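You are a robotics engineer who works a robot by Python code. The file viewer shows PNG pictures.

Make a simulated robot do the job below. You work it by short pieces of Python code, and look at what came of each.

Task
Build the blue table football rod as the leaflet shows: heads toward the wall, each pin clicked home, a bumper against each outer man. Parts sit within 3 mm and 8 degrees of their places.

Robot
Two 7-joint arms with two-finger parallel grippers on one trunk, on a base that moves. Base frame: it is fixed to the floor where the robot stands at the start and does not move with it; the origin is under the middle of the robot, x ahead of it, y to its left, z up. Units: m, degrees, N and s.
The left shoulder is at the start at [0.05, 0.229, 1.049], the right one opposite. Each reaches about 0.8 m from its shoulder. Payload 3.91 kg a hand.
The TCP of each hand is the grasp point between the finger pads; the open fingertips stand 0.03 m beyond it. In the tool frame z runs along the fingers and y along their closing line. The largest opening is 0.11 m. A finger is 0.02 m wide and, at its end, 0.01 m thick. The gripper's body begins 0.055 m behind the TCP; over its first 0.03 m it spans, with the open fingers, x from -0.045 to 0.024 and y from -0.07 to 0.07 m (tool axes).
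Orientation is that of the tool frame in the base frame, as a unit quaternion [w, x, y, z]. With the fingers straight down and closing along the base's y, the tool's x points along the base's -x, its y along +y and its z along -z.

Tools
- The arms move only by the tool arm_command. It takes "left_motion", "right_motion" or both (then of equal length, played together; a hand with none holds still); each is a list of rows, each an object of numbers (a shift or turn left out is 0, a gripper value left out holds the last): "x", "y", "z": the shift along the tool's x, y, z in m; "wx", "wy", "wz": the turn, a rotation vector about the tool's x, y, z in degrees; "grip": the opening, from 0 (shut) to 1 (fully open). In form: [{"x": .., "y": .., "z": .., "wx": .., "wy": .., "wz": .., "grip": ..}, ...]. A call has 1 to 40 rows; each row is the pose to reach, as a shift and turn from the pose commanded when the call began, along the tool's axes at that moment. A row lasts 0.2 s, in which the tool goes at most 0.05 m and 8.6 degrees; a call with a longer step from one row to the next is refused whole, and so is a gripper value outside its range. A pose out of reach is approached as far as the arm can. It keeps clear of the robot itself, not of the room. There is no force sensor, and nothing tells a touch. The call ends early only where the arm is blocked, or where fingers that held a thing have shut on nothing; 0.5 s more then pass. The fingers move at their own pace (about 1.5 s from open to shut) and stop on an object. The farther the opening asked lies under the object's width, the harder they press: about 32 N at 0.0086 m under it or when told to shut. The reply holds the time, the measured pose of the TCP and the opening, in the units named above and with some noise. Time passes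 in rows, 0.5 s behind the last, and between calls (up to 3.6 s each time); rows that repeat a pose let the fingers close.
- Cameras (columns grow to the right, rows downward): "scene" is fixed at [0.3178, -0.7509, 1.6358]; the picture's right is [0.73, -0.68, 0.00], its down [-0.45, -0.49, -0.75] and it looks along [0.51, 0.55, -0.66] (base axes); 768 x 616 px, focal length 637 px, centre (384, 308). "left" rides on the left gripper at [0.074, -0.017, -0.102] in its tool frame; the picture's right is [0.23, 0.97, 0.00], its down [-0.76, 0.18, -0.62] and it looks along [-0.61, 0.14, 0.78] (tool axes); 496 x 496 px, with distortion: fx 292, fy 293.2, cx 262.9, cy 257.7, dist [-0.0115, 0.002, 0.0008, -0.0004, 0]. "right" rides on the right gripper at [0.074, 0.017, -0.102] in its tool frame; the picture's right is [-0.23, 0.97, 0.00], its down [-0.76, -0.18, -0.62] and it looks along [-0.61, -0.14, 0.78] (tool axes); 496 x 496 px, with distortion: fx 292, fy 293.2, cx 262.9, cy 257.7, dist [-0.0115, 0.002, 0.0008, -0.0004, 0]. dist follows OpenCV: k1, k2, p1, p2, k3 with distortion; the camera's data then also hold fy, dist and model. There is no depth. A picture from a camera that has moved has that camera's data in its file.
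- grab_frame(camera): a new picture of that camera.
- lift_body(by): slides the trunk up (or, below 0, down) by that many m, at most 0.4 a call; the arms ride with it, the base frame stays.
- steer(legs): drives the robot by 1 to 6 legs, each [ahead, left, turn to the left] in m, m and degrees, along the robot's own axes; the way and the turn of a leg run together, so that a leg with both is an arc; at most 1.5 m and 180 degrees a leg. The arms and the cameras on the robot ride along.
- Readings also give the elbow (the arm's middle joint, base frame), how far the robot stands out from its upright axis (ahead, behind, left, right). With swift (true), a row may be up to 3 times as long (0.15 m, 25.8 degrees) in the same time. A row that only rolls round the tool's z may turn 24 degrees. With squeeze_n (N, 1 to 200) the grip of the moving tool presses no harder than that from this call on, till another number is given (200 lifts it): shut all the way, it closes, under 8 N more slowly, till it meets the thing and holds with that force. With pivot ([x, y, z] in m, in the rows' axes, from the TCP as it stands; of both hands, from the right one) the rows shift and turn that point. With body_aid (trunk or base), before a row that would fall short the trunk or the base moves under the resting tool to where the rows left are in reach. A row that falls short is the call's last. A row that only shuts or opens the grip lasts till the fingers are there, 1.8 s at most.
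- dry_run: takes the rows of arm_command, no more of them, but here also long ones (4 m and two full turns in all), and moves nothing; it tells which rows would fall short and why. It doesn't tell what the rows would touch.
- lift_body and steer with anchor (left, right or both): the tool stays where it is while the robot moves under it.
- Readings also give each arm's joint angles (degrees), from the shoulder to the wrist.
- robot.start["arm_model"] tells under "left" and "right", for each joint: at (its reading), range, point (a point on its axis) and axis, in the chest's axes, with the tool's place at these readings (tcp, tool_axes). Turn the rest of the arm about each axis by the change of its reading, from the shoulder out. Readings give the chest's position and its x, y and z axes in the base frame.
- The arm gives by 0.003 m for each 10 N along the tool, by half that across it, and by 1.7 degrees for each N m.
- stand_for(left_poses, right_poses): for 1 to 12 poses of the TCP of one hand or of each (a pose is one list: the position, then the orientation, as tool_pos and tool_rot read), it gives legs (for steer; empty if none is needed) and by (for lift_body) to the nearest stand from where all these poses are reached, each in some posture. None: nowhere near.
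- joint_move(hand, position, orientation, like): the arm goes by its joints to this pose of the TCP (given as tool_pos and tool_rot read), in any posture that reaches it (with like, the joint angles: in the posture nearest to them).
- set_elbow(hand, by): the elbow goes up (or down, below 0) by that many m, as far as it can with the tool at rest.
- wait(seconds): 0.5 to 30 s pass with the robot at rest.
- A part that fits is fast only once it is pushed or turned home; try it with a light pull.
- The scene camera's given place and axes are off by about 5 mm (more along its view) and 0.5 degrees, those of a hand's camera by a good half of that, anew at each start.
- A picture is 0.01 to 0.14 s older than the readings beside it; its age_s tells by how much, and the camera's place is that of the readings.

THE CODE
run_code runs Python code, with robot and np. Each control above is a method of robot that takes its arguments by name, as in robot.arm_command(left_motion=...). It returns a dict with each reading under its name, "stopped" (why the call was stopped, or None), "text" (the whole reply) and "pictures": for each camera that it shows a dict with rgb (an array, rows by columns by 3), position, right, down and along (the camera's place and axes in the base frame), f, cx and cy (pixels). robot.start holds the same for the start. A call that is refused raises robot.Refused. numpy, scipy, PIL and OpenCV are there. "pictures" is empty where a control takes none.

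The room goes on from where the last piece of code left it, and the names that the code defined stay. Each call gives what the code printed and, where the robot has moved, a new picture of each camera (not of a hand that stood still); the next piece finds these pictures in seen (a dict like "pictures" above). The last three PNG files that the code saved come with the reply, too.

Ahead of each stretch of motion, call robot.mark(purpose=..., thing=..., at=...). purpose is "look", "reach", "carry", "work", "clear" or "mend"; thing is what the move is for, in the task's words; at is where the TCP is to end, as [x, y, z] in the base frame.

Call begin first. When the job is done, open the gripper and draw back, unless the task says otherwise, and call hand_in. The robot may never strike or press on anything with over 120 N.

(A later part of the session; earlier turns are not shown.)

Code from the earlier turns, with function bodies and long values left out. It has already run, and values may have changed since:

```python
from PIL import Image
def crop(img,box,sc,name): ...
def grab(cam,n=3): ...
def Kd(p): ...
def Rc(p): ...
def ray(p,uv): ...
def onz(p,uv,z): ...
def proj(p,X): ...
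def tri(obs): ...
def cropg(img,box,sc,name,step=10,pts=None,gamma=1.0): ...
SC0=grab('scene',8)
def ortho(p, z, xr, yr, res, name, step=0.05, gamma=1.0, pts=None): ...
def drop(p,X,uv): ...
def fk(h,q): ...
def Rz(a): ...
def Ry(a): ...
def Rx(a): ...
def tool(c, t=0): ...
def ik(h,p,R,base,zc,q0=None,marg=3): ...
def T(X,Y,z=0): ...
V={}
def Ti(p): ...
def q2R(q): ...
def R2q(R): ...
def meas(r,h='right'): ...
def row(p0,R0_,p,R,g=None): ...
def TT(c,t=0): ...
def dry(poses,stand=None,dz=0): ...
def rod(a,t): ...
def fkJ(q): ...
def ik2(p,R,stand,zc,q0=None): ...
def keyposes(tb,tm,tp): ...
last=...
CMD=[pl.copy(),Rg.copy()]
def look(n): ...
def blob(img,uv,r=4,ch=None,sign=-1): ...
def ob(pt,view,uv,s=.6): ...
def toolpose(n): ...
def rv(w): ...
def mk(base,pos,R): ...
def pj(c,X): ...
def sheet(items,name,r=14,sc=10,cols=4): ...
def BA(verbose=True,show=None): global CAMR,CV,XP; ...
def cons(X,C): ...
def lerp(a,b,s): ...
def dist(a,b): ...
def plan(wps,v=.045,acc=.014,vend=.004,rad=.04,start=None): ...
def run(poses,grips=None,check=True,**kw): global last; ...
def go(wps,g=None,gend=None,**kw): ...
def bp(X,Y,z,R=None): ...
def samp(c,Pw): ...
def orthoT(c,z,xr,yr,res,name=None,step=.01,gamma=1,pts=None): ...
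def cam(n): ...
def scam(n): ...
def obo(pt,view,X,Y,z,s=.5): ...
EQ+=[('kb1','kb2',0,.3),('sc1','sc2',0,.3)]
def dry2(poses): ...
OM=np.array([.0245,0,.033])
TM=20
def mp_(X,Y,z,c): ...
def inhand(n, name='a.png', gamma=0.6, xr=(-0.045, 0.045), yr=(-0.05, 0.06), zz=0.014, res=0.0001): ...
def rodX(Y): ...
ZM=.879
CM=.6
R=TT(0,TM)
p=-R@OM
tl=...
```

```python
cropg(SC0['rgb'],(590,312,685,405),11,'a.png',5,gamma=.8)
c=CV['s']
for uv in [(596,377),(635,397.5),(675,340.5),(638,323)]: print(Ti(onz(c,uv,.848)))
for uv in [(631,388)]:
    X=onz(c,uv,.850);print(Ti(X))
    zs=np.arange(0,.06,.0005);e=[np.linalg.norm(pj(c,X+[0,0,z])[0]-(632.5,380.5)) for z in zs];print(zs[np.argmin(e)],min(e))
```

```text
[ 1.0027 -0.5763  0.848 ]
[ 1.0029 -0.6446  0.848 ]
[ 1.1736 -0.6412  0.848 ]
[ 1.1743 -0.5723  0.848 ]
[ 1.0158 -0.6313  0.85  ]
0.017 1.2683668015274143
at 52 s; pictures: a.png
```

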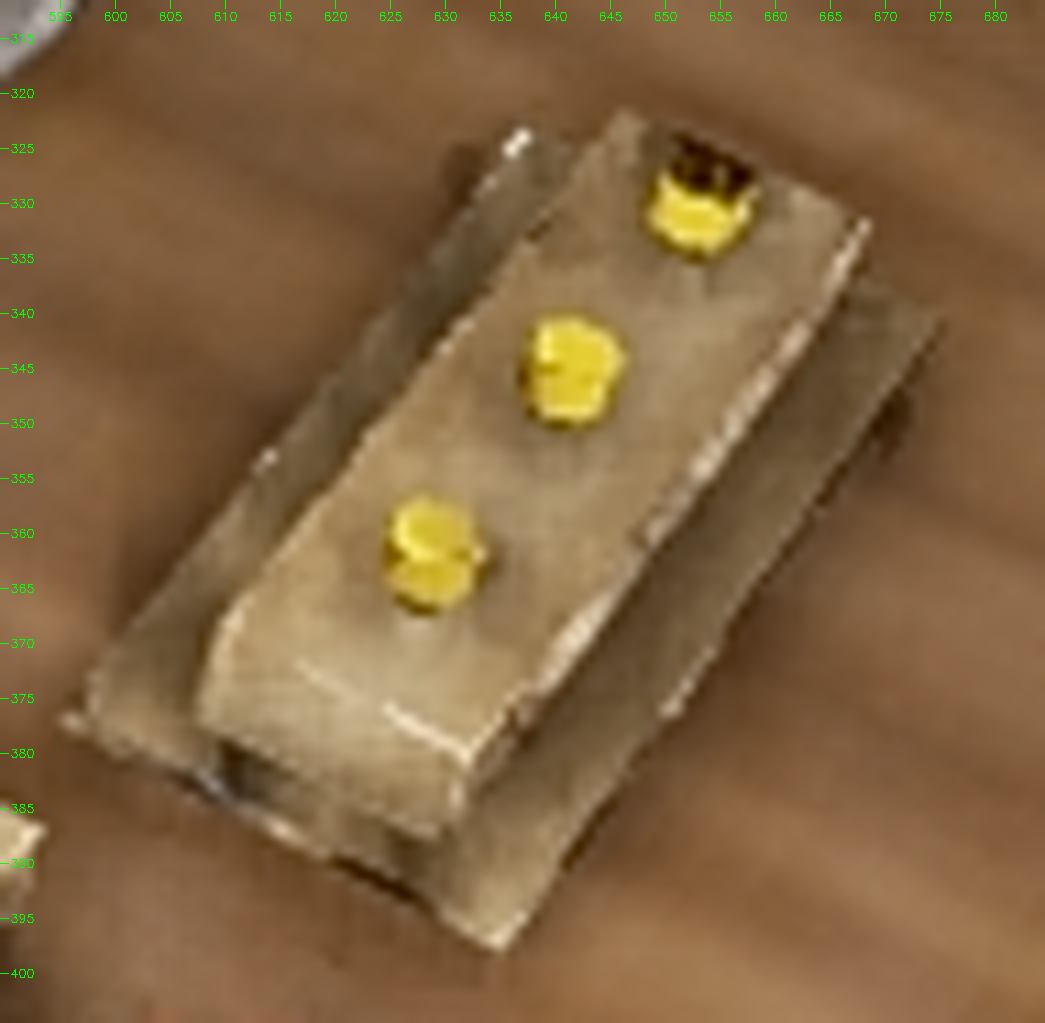

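```python
X=onz(c,(629.5,388),.850);zs=np.arange(0,.06,.0005);e=[np.linalg.norm(pj(c,X+[0,0,z])[0]-(632.5,380.3)) for z in zs];print(Ti(X),zs[np.argmin(e)],min(e))
for z in(.875,.88,.885):
    print([Ti(onz(c,uv,z)) for uv in [(629.2,359.8),(642,343.3),(654,327)]])
OP=np.array([0,0,.026])
def pp(X,Y,z,c,t): R=TT(c,t);return (T(X,Y,z)-R@OP,R)
for t in (20,25,30,35):
    print(t,ik2(*pp(1.038,-.608,.876,-30,t),(0.398,-0.025,-0.3),1.15),dry2([mp_(.9,.157,.95,0),pp(.93,-.5,.96,-25,t),pp(1.02,-.6,.93,-30,t),pp(1.038,-.608,.876,-30,t),pp(1.038,-.608,.92,-30,t),pp(.93,-.5,.96,-15,t),pp(.9075,.157,.94,20,t),pp(.9075,.157,.895,20,t)]))
```

```text
[ 1.0142 -0.6294  0.85  ] 0.0185 0.10537421138210318
[array([ 1.0471, -0.607 ,  0.875 ]), array([ 1.098 , -0.6064,  0.875 ]), array([ 1.1503, -0.605 ,  0.875 ])]
[array([ 1.0418, -0.6081,  0.88  ]), array([ 1.0923, -0.6076,  0.88  ]), array([ 1.1442, -0.6062,  0.88  ])]
[array([ 1.0364, -0.6093,  0.885 ]), array([ 1.0865, -0.6088,  0.885 ]), array([ 1.1382, -0.6074,  0.885 ])]
20 (array([ 82.,  33., -79.,   5., -98.,  64.,   2.]), np.float64(13.5), 3, np.float64(1.11)) right hand would fall short: row 4, 5 (row 4: the arm is stretched; short by 0.017 m and 0.0 degrees; another posture of the arm reaches the last pose; with body_aid the robot looks for a place from which the rows are in reach)
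25 (array([  79.,   43.,  -82.,   27., -100.,   59.,   15.]), np.float64(0.0), 25, np.float64(1.11)) every row is in reach
30 (array([  77.,   50.,  -82.,   40., -105.,   54.,   24.]), np.float64(0.0), 38, np.float64(1.1)) every row is in reach
35 (array([  75.,   54.,  -83.,   48., -111.,   50.,   31.]), np.float64(0.0), 46, np.float64(1.1)) every row is in reach
at 52 s; pictures: scene
```

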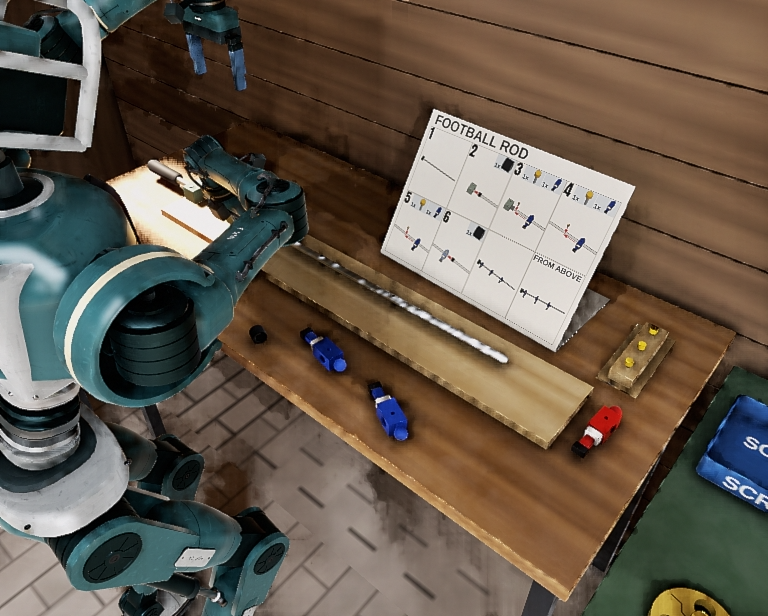

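```python
print(Ti(onz(CV['s'],(556,351),.85)),pj(CV['s'],CV['r4']['position']),pj(CV['s'],CV['r4']['position']+[0,0,.04]))
p1=mp_(.9086,.1574,ZM,CM)
lp,lR=meas(last,'left')
ps=plan([mp_(.9086,.1574,.925,CM)],v=.02,acc=.008,vend=.005,start=p1);n=len(ps)
ss=[(1-np.cos(np.pi*(i+1)/n))/2 for i in range(n)]
lrows=[row(lp,lR,lp+T(-.06,.12)*s,lR) for s in ss]
t=robot.dry_run(left_motion=lrows)['text'];print(n,t)
assert 'every row' in t
robot.mark(purpose='clear',thing='first blue man',at=ps[-1][0].tolist())
run([p1,p1,p1],{2:.038/.11})
look('r16')
run(ps,left_motion=lrows)
look('r17')
inhand('r16',yr=(-.03,.08),gamma=.5)
orthoT(cam('r17'),.893,(.82,.95),(.11,.22),.00013,'b.png',gamma=.6)
```

```text
[ 1.0112 -0.4962  0.85  ] [[478.6403 251.5178]] [[481.4339 228.0251]]
5 every row is in reach
3 rows; stopped None | at [0.8758 0.1584 0.9037] err [1.5 1.4 2.1] [ 0.03  0.04 -0.19] gap 0.0386 q [84.3, -19.7, -96.9, 58.5, -111.8, 79.2, 81.0] chest 1.1492
r16 meas -cmd [1.5 1.4 2.1] [ 0.03  0.04 -0.19]
r16 camtool -cmd [ 0.2 -0.9  1. ] [ 0.08  0.08 -0.01]
5 rows; stopped None | at [0.8753 0.157  0.9485] err [ 1.  -0.1  0.9] [ 0.03  0.04 -0.19] gap 0.0386 q [88.8, -19.3, -93.3, 59.9, -109.1, 83.1, 80.2] chest 1.1504
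r17 meas -cmd [ 1.  -0.1  0.9] [ 0.03  0.04 -0.19]
r17 camtool -cmd [1.7 1.  0.4] [ 0.05  0.19 -0.16]
at 54 s; pictures: scene, right, left, a.png, b.png
```

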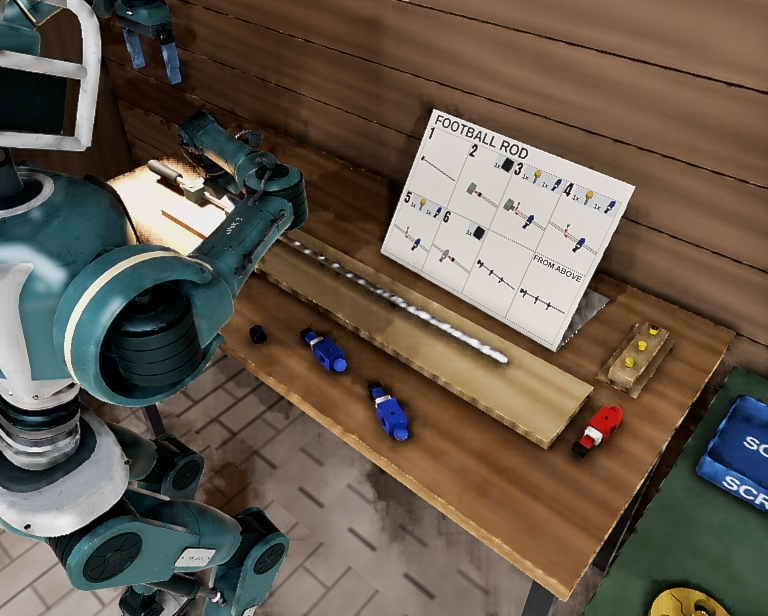

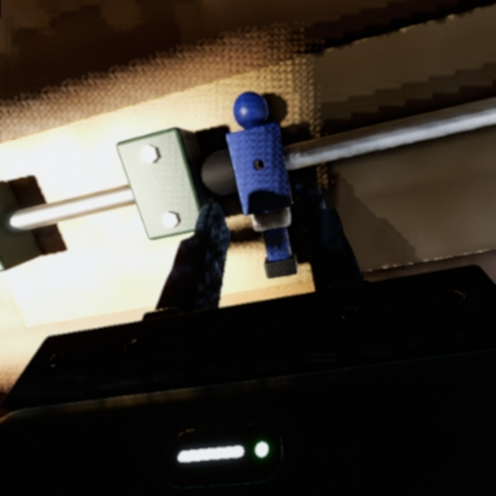

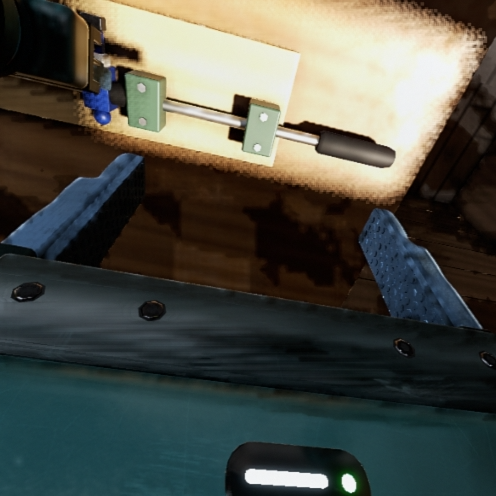

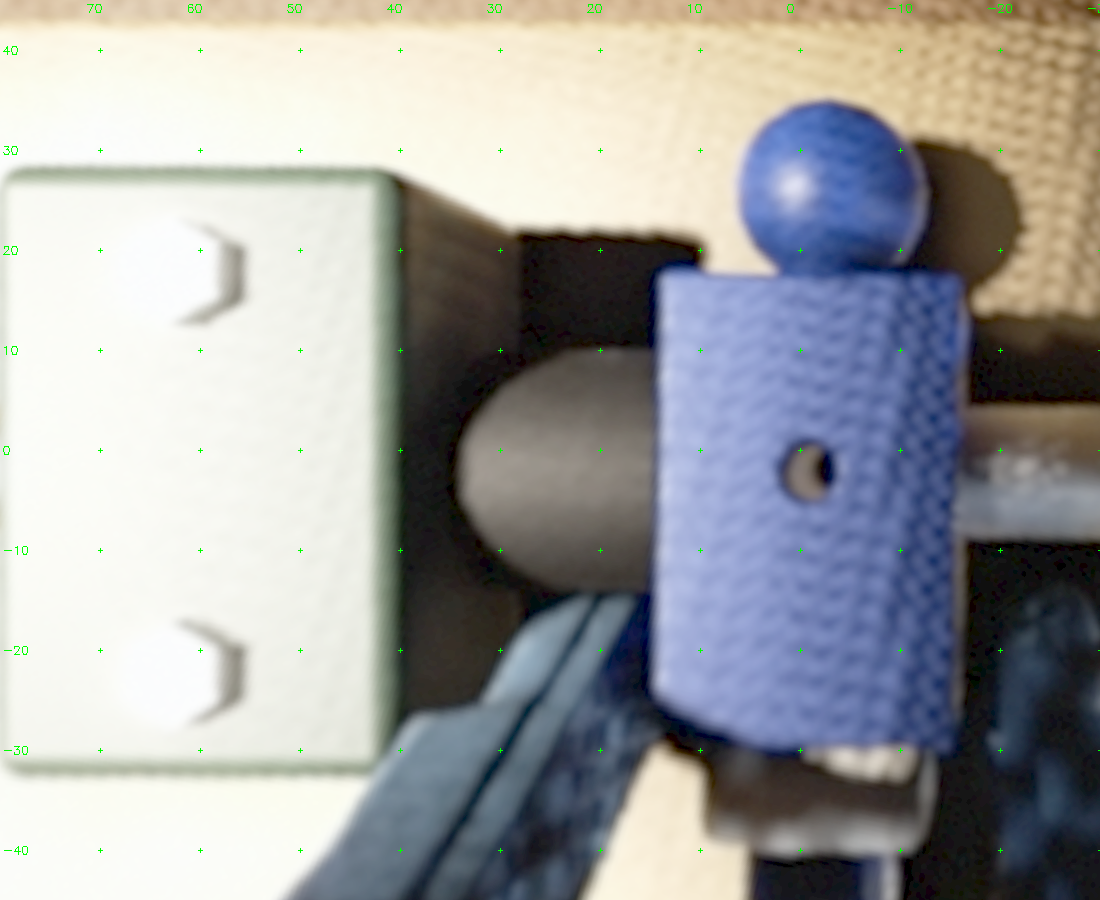

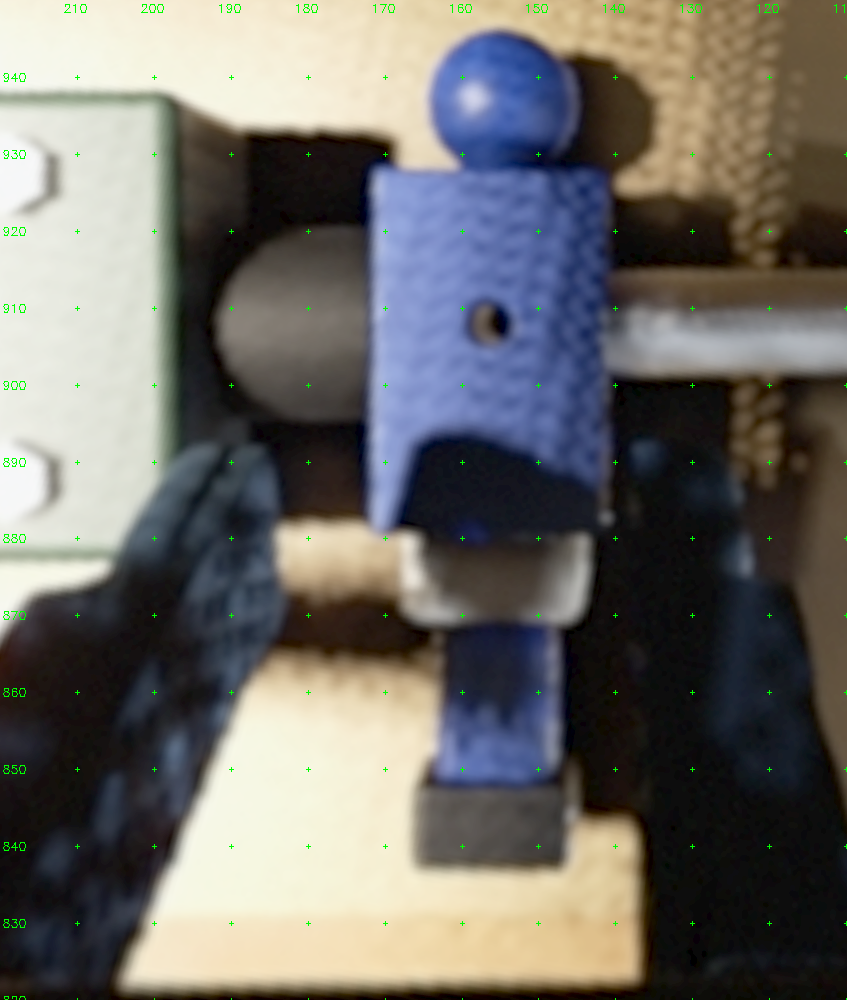

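```python
TP_=28;OP=np.array([-.0057,0,.0283])
robot.mark(purpose='reach',thing='first pin',at=pp(1.043,-.608,.874,-30,TP_)[0].tolist())
go([pp(.90,-.10,.95,-8,24),pp(.93,-.52,.95,-28,TP_),pp(1.035,-.604,.915,-30,TP_)],g=.034,rad=.06)
look('r18')
orthoT(cam('r18'),.879,(1.0,1.12),(-.66,-.56),.00012,'a.png',gamma=.8)
```

```text
22 rows; stopped None | at [ 1.0283 -0.6016  0.9441] err [ 0.5 -1.7  1.4] [ 0.06  0.23 -0.01] gap 0.0345 q [86.7, 49.3, -92.6, 37.9, -97.1, 58.9, 21.4] chest 1.15
r18 meas -cmd [ 0.5 -1.7  1.4] [ 0.06  0.23 -0.01]
r18 camtool -cmd [-1.6 -0.7  0.9] [0.13 0.29 0.05]
at 59 s; pictures: scene, right, a.png
```

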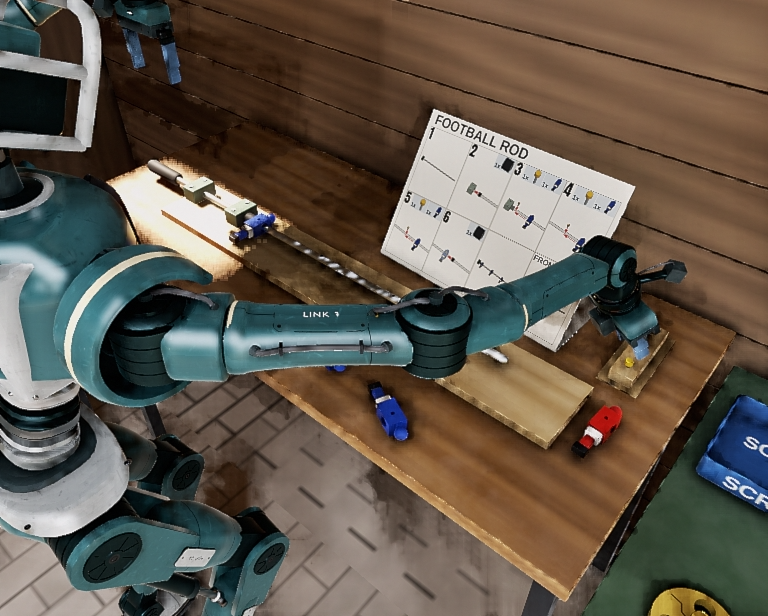

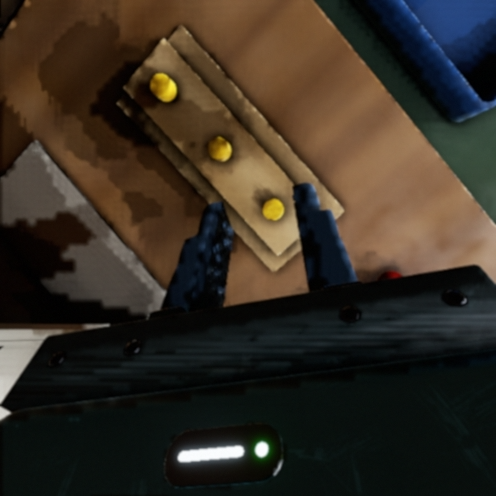

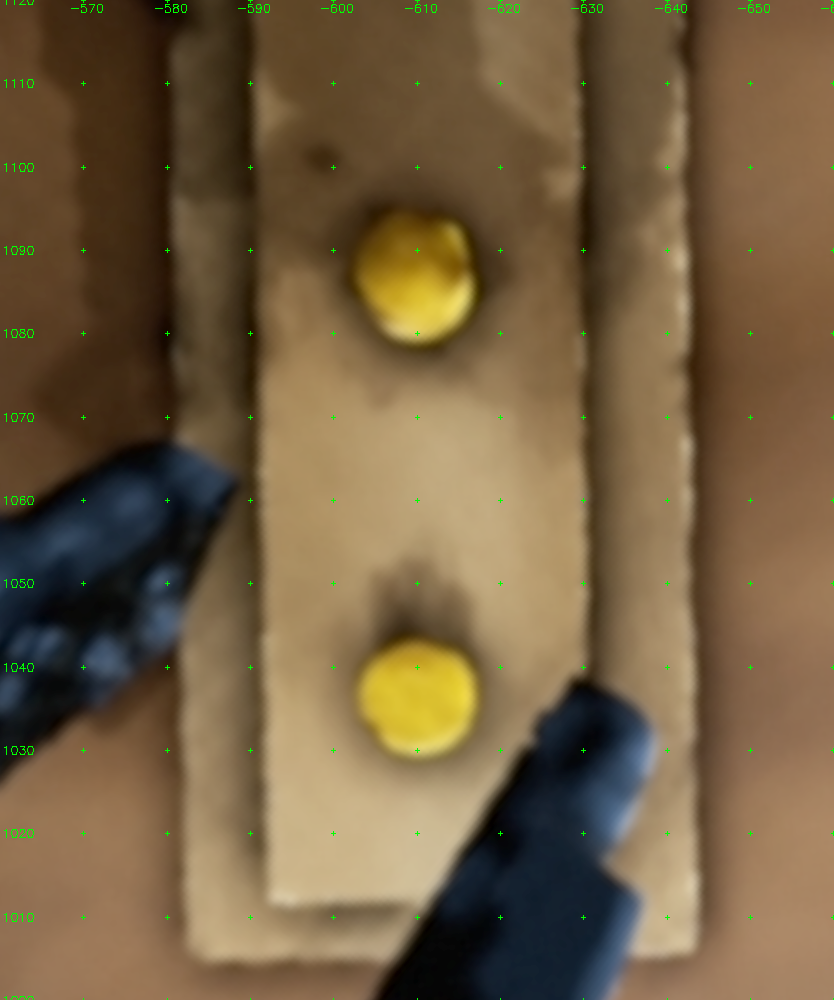

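```python
sheet([('r18',(163,86),.8),('r18',(164,38),.6),('r18',(123,88),.6),('r18',(277,256),.8),('r18',(180,24),.6),('r18',(117,103),.6),('r18',(273,272),.8),('r18',(344,211),.8)],'a.png',r=18,sc=8)
cropg(V['r18']['rgb'],(110,15,250,175),7,'b.png',10,gamma=.7)
```

```text
at 59 s; pictures: a.png, b.png
```

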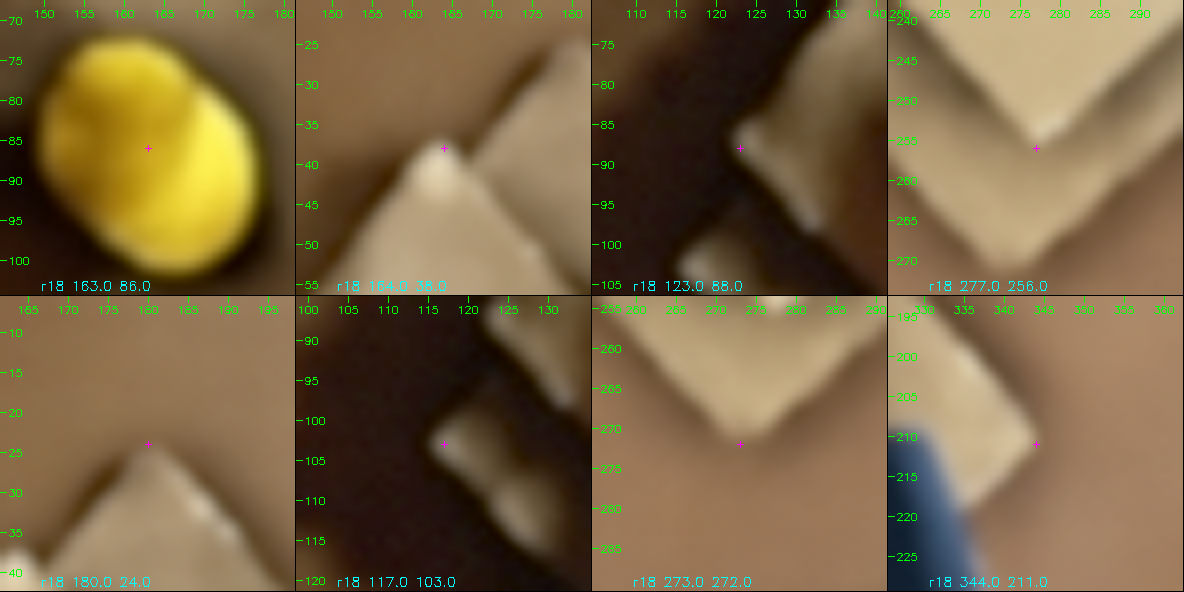

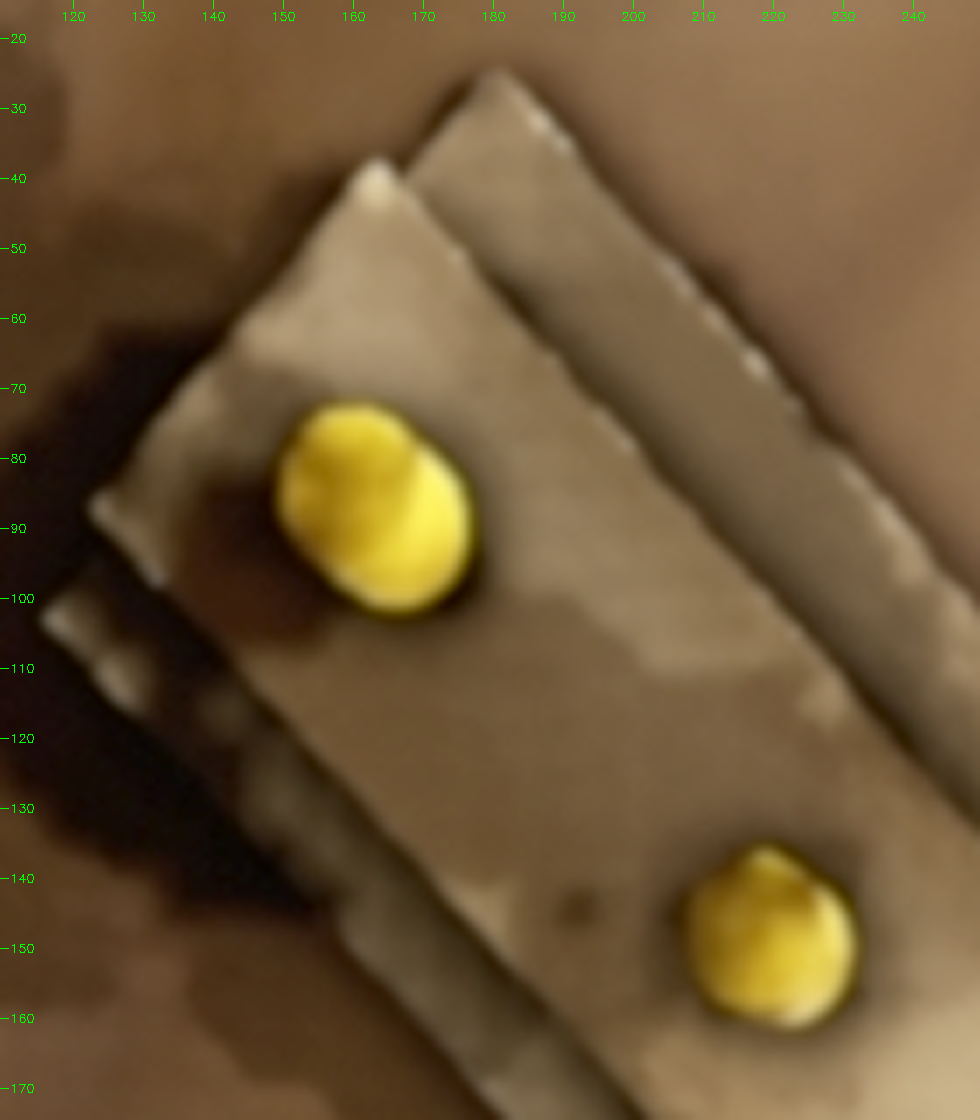

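```python
ob('pb1','r18',(163.5,36.3));ob('pb1','s0',(668.7,331.5));ob('pb2','r18',(121.3,87));ob('pb2','s0',(646,321.3));ob('pb3','r18',(277,256.2));ob('pb3','s0',(609.8,368))
ob('pp1','r18',(180.5,23));ob('pp1','s0',(675.5,340.3));ob('pp2','r18',(114.8,103));ob('pp2','s0',(637,323))
ob('p3','r18',(163,87.2));ob('p3','s0',(653.5,329.3),.4);ob('p2','r18',(219.5,148.3));ob('p2','s0',(641.6,345.3),.4);obo('p1','r18',1036.4,-610.2,.879);ob('p1','s0',(629,361.8),.4)
ob('tc','r10',(93.7,215),1)
EQ+=[('pb1','pb2',0,.2),('pb3','pb2',0,.2),('pp1','pp2',0,.2),('p1','p2',0,.2),('p3','p2',0,.2)]
BA(show=['pb1','pb2','pb3','pp1','pp2','p1','p2','p3','m3','tc','h1'])
c=CV['r18'];z=XP['p3'][2];a=onz(c,(152,76.5),z);b=onz(c,(174,98.5),z);w1=onz(c,(171.5,78),z);w2=onz(c,(155,96),z);print(np.linalg.norm(a-b),np.linalg.norm(w1-w2),Ti(XP['p3']-c['position']))
```

```text
cost 24.0 72 scene [-2.31  1.13  0.26  0.32 -0.2  -0.2 ] right [-1.06  1.53 -1.24 -0.09 -0.07  0.2 ] [0.46 0.47 0.53 0.13 0.13 0.11] left [-7.72  2.54  3.75 -0.24 -0.02 -0.03]
h1 [0.9076 0.1565 0.8866] [0.5 0.4 1.1] l1:0.3 r8:0.1 r9:0.2
m3 [ 0.7373 -0.6039  0.8746] [0.6 0.5 1. ] s0:0.1 r1:0.3 r10:0.2
p1 [ 1.0361 -0.6104  0.8821] [0.7 0.6 1.5] r18:0.1 s0:0.2
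p2 [ 1.086  -0.6102  0.8822] [0.9 0.6 1.5] r18:0.1 s0:0.2
p3 [ 1.1357 -0.6089  0.8822] [1.2 0.7 1.5] r18:0.2 s0:0.4
pb1 [ 1.1605 -0.629   0.8732] [1.4 0.7 1.7] r18:0.1 s0:0.4
pb2 [ 1.1603 -0.5879  0.8732] [1.4 0.8 1.7] r18:0.1 s0:0.5
pb3 [ 1.0107 -0.5908  0.8732] [0.7 0.7 1.7] r18:0.1 s0:0.4
pp1 [ 1.1717 -0.6436  0.8517] [2.2 0.7 2.9] r18:0.2 s0:0.4
pp2 [ 1.1707 -0.5723  0.8517] [2.  1.2 2.9] r18:0.1 s0:0.2
tc [ 0.6514 -0.7184  0.8456] [0.9 1.  1.4] r1:1.0 s0:1.2 r10:1.0
0.01836996461834058 0.01473071722273979 [ 0.1034  0.0163 -0.1868]
at 59 s; pictures: none, as the robot has not moved
```

```python
print(Ti(CV['r18']['tool'][0]-CMD[0]))
go([pp(1.0365,-.6095,.897,-30,TP_),pp(1.0365,-.6095,.8812,-30,TP_)],g=.028,gend=0,v=.012,acc=.007,vend=.003,rad=.006)
look('r19');V['s19']=grab('scene',6)
def pinview(n,name,zz=.004,r=.025,gamma=.7,res=.00006):
    R=TT(0,TP_);p=-R@OP;c=mk(V[n],p+R@CAMR['position'],R@CAMR['R']);return orthoT(c,zz,(-r,r),(-r,r),res,name,step=.005,gamma=gamma)
pinview('r19','a.png');cropg(V['s19']['rgb'],(590,312,685,405),9,'b.png',5,gamma=.8)
```

```text
[-0.0007 -0.0011  0.001 ]
7 rows; stopped None | at [ 1.0302 -0.6067  0.9082] err [ 0.9 -1.4 -0.7] [ 0.06  0.23 -0.01] gap 0.0117 q [82.3, 46.6, -91.6, 32.1, -95.2, 55.1, 18.4] chest 1.15
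r19 meas -cmd [ 0.9 -1.4 -0.7] [ 0.06  0.23 -0.01]
r19 camtool -cmd [ 0.3  0.4 -0.9] [0.08 0.17 0.02]
at 61 s; pictures: scene, right, a.png, b.png
```

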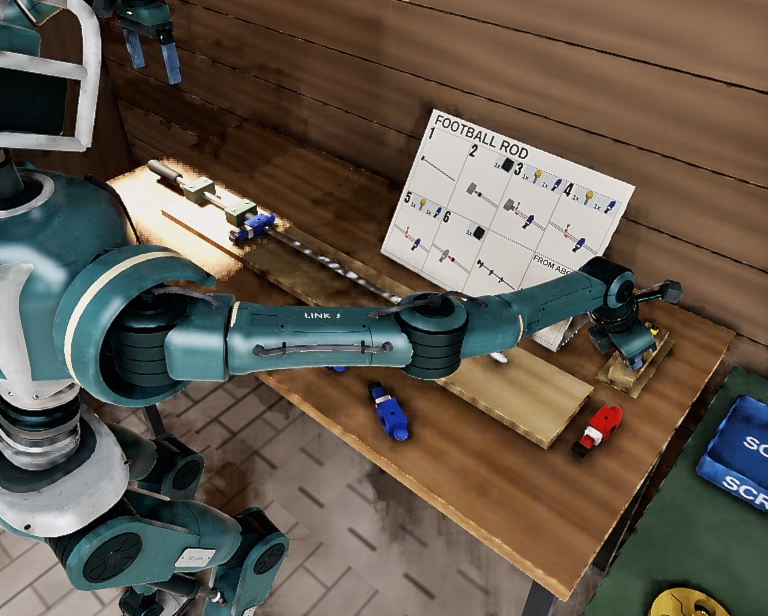

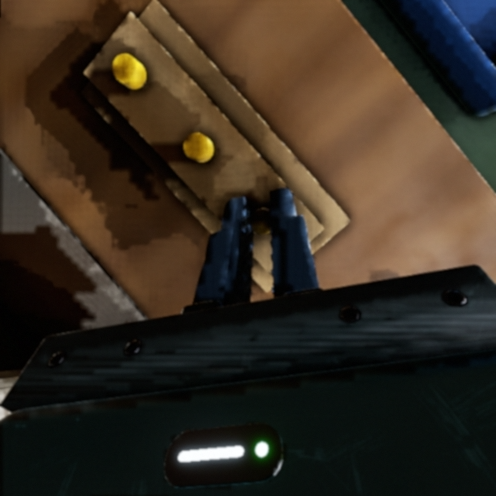

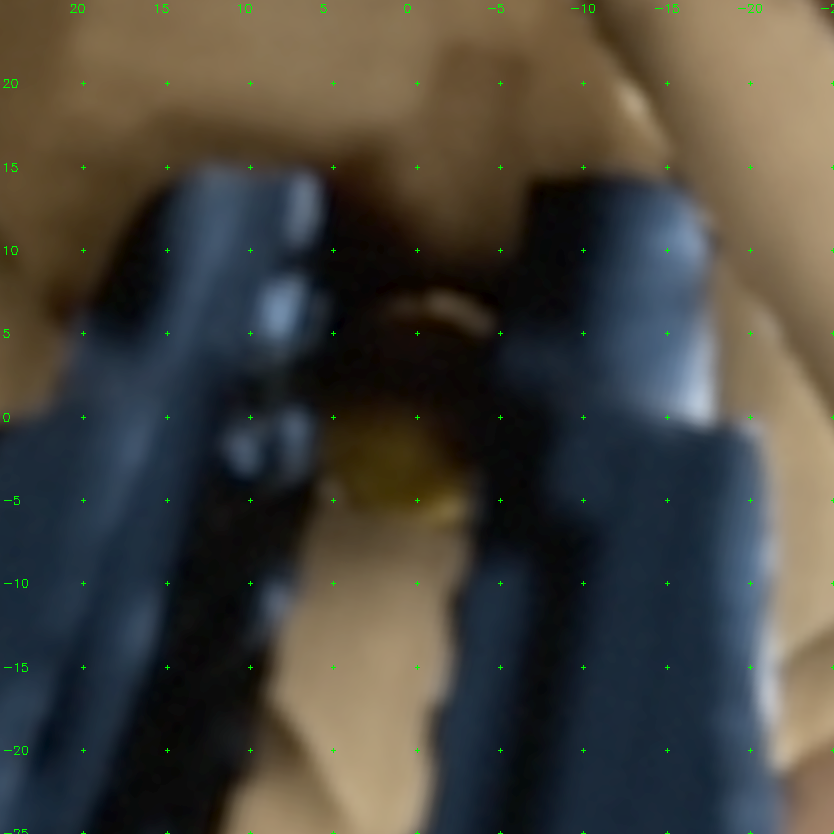

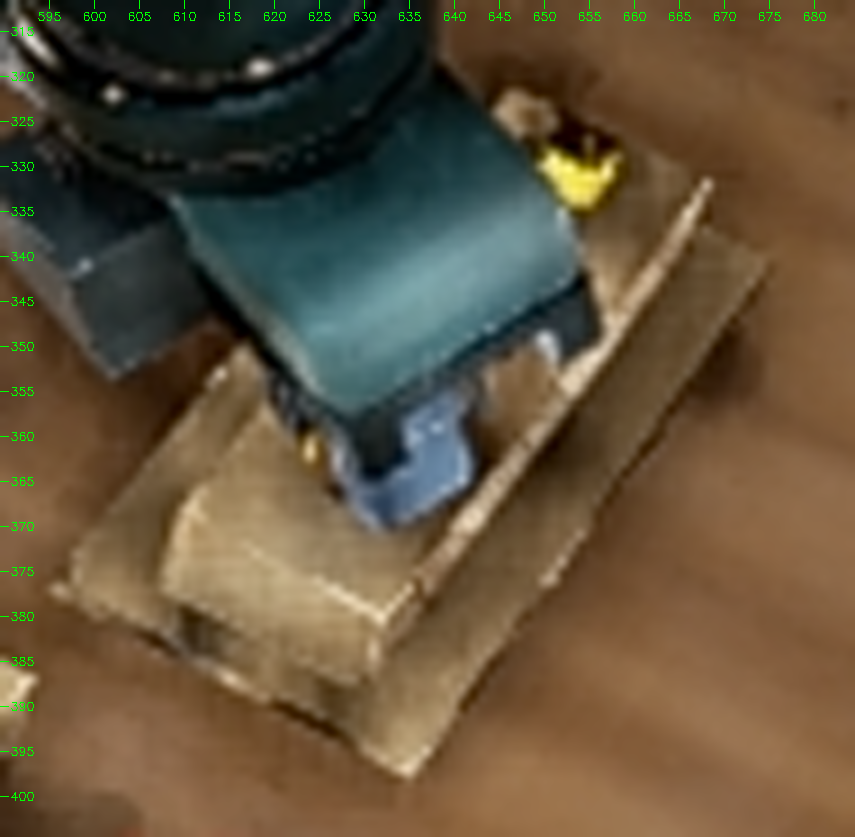

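```python
CP=60;u=np.array([np.cos(np.radians(CP)),np.sin(np.radians(CP))])
robot.mark(purpose='carry',thing='first pin',at=pp(.9076,.1566,.935,CP,TP_)[0].tolist())
a=pp(1.0365,-.6095,.915,-30,TP_)
ps=[lerp(tuple(CMD),a,s) for s in(.1,.3,.6,1)]
ps+=plan([pp(1.033,-.608,.945,-30,TP_),pp(.93,-.52,.955,-20,TP_),pp(.9076-.026*u[0],.1566-.026*u[1],.94,CP,TP_)],rad=.05,start=a,acc=.018)
run(ps)
look('r20');V['s20']=grab('scene',6);V['l20']=grab('left',6);V['l20']['meas']=meas(last,'left')
pinview('r20','a.png');cropg(V['l20']['rgb'],(40,40,160,140),9,'b.png',5,gamma=.6)
orthoT(cam('r20'),.892,(.86,.96),(.11,.22),.00012,'c.png',gamma=.6)
```

```text
25 rows; stopped None | at [0.8914 0.126  0.9675] err [ 0.9 -1.  -0.2] [-0.06  0.09  0.1 ] gap 0.0117 q [89.3, 0.4, -91.8, 77.3, -98.9, 61.4, 18.8] chest 1.15
r20 meas -cmd [ 0.9 -1.  -0.2] [-0.06  0.09  0.1 ]
r20 camtool -cmd [ 0.  -0.6  1.4] [0.06 0.06 0.15]
at 66 s; pictures: scene, right, a.png, b.png, c.png
```

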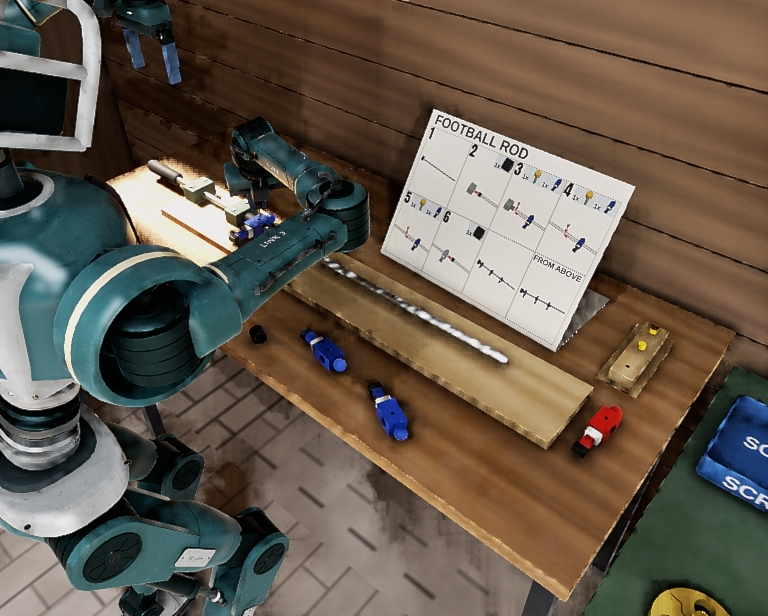

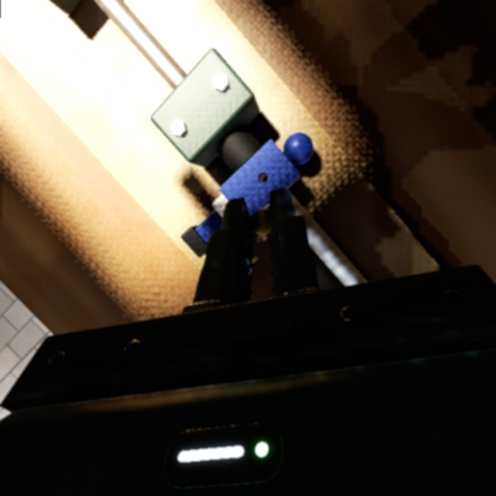

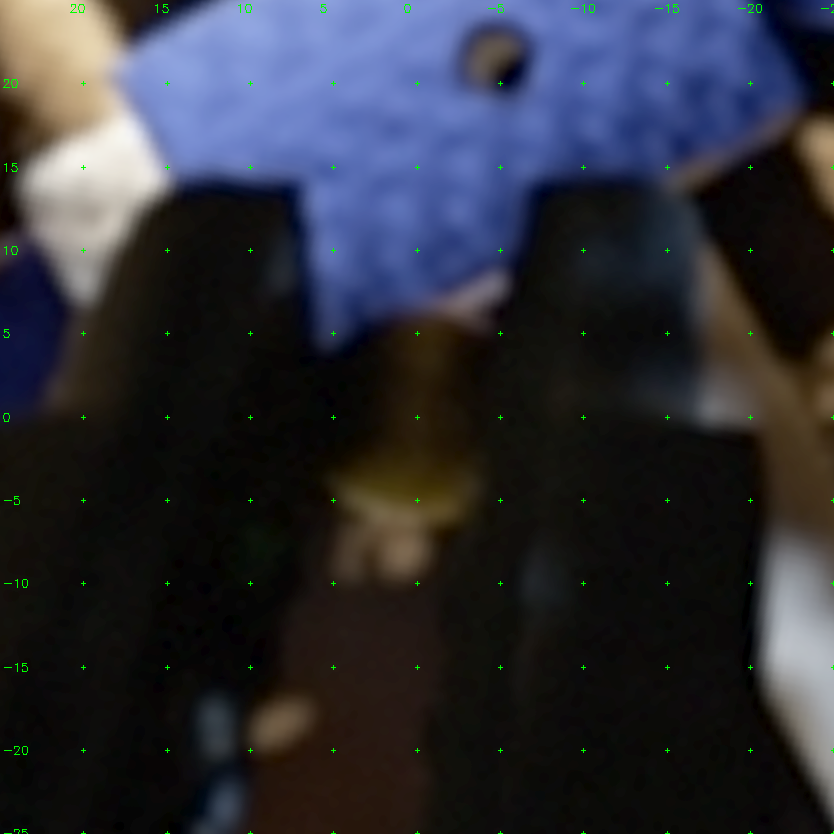

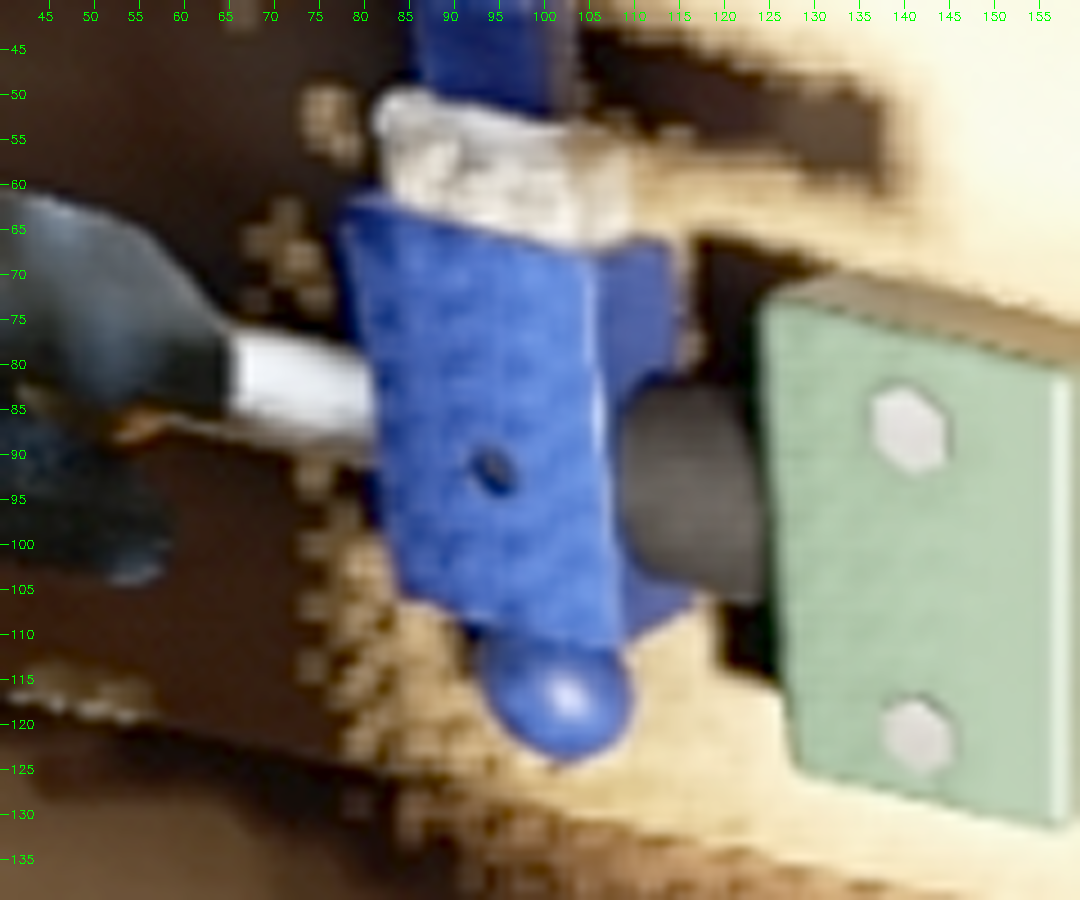

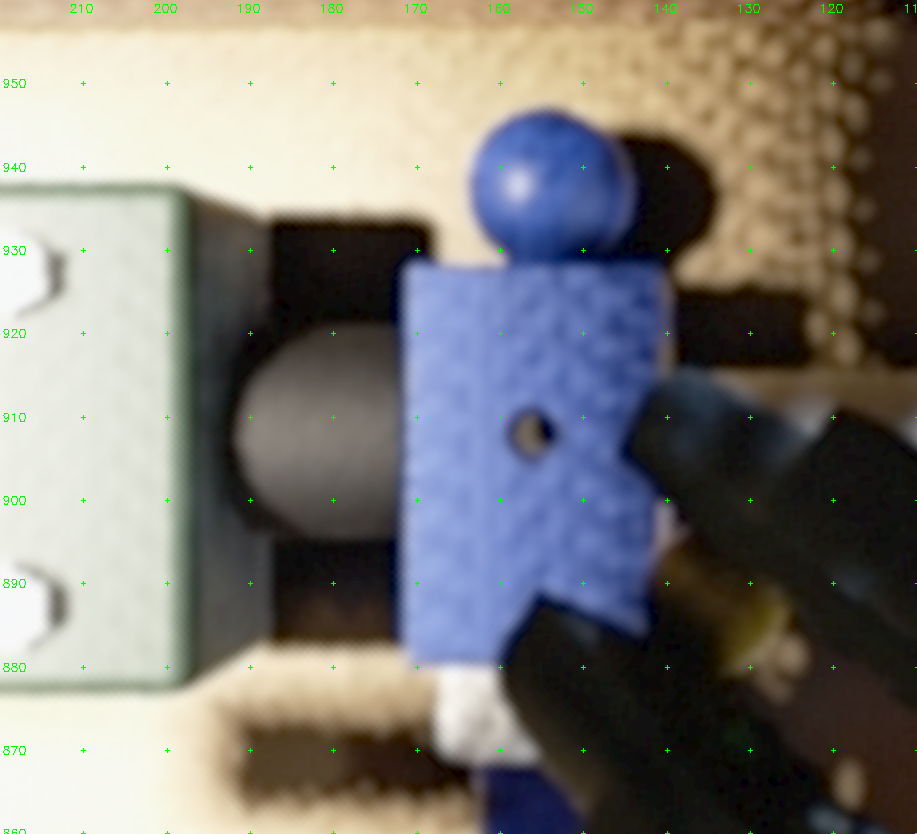

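```python
ob('sc1','l20',(140.6,87.2),.4);ob('sc2','l20',(141.7,121.2),.4);ob('M1','l20',(94.2,91.8),.4);obo('M1','r20',907.8,156.1,.892);obo('M1','r17',908,156.6,.893)
BA(show=['M1','h1','sc1','kb1'])
pt,Rt=CV['r20']['tool'];hd=pt+Rt@OP;print(Ti(hd),Ti(pt-CMD[0]))
sh=np.array([hd-[0,0,d] for d in np.arange(0,.041,.01)])
cropg(V['l20']['rgb'],(35,65,95,110),16,'a.png',5,gamma=.6,pts=pj(CV['l20'],sh))
cropg(V['s20']['rgb'],(235,185,295,240),16,'b.png',5,gamma=.6,pts=pj(CV['s'],sh))
```

```text
cost 25.8 79 scene [-2.06  1.15  0.23  0.32 -0.22 -0.21] right [-1.12  1.54 -1.15 -0.08 -0.08  0.19] [0.45 0.46 0.52 0.13 0.13 0.11] left [-7.61  2.58  3.72 -0.28 -0.03 -0.09]
M1 [0.908  0.1564 0.8922] [0.4 0.4 1.9] l20:0.1 r20:0.1 r17:0.1
h1 [0.9076 0.1565 0.8864] [0.4 0.4 1.1] l1:0.4 r8:0.1 r9:0.3
kb1 [0.8787 0.1947 0.8677] [0.8 0.7 2. ] r8:0.3 r9:0.3
sc1 [0.8883 0.215  0.9031] [0.5 0.5 1.3] r9:0.1 l1:0.2 l20:0.1
[0.8951 0.1335 0.9406] [ 0.0006 -0.0006  0.0006]
at 66 s; pictures: a.png, b.png
```

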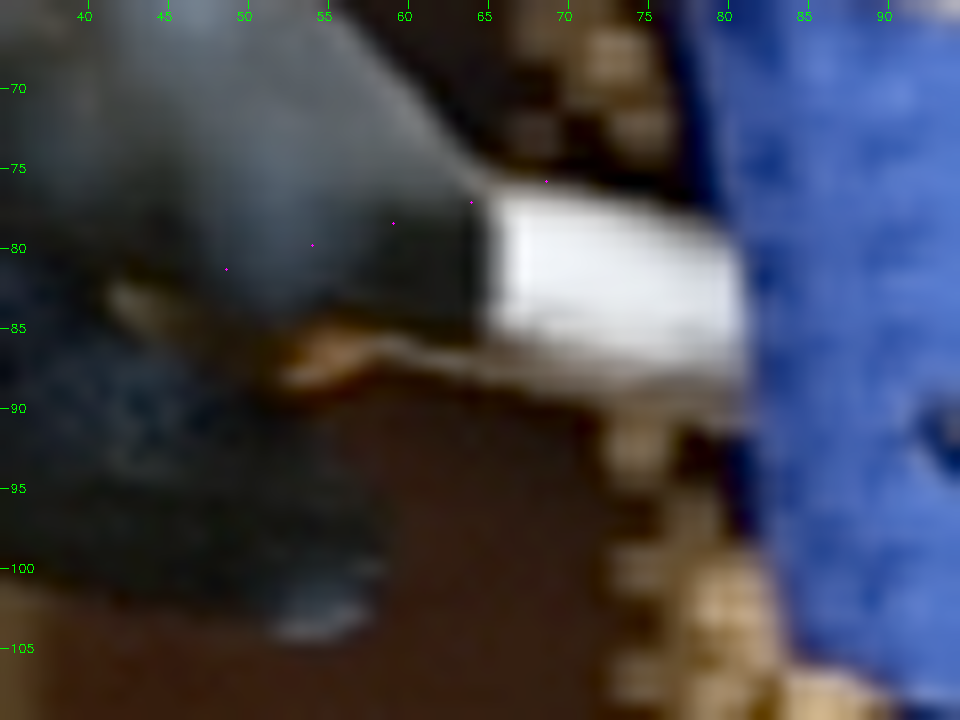

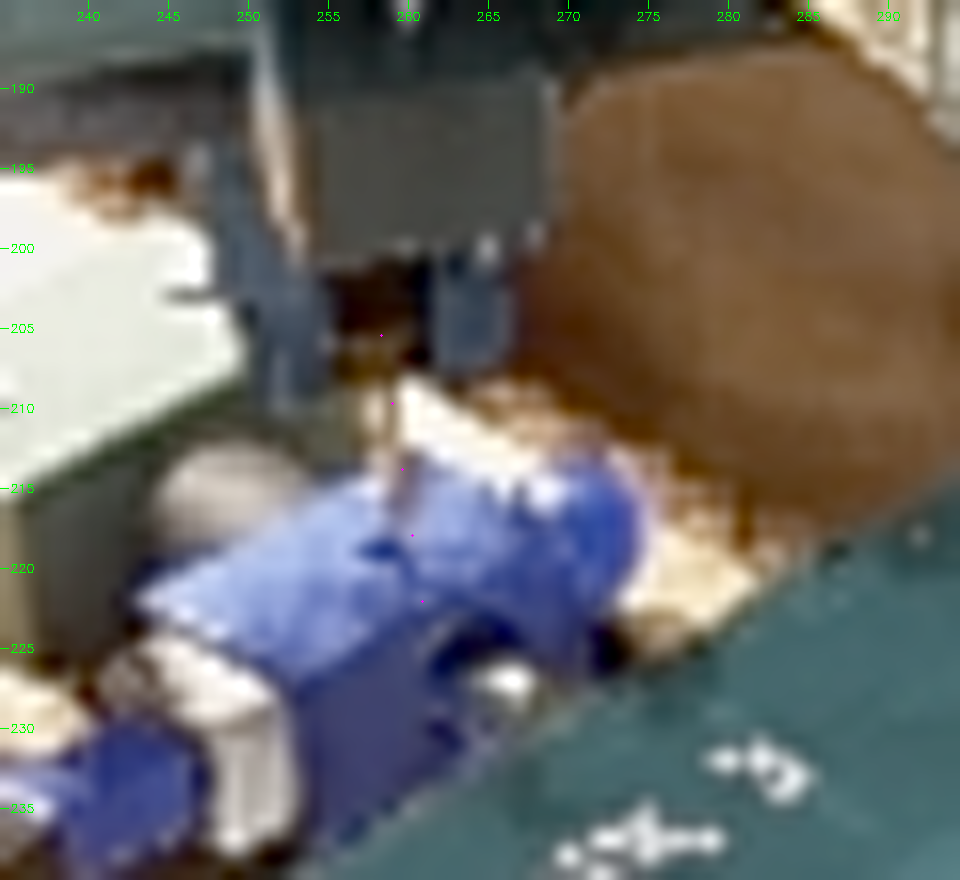

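```python
go([pp(.9074,.157,.926,CP,TP_)],v=.012,acc=.007,vend=.003)
look('r21');V['s21']=grab('scene',6)
def camcmd(n):
    p,R=V[n]['cmd'];return mk(V[n],p+R@CAMR['position'],R@CAMR['R'])
def pincheck(n,name='a.png',z=.892,gamma=.6):
    p,R=V[n]['cmd'];h=Ti(p+R@OP)
    pts=[(h[0]+a,h[1]+b) for a in np.arange(-.028,.0201,.004) for b in(-.015,.015)]+[(h[0]+a,h[1]+b) for a in(-.028,.02) for b in np.arange(-.015,.0151,.003)]+[h[:2]]
    print(h);orthoT(camcmd(n),z,(h[0]-.04,h[0]+.04),(h[1]-.04,h[1]+.04),.00008,name,step=.005,gamma=gamma,pts=pts)
pincheck('r21')
hd=CMD[0]+CMD[1]@OP;sh=np.array([hd-[0,0,d] for d in np.arange(0,.041,.01)])
cropg(V['s21']['rgb'],(235,185,295,240),16,'b.png',5,gamma=.8,pts=pj(CV['s'],sh))
```

```text
5 rows; stopped None | at [0.9037 0.1505 0.9533] err [ 0.5  0.6 -0.4] [-0.05  0.13 -0.05] gap 0.0117 q [87.6, -4.9, -92.1, 68.7, -98.6, 60.3, 15.4] chest 1.15
r21 meas -cmd [ 0.5  0.6 -0.4] [-0.05  0.13 -0.05]
r21 camtool -cmd [-0.3 -0.   0.4] [-0.1   0.06  0.24]
[0.9074 0.157  0.926 ]
at 68 s; pictures: scene, right, a.png, b.png
```

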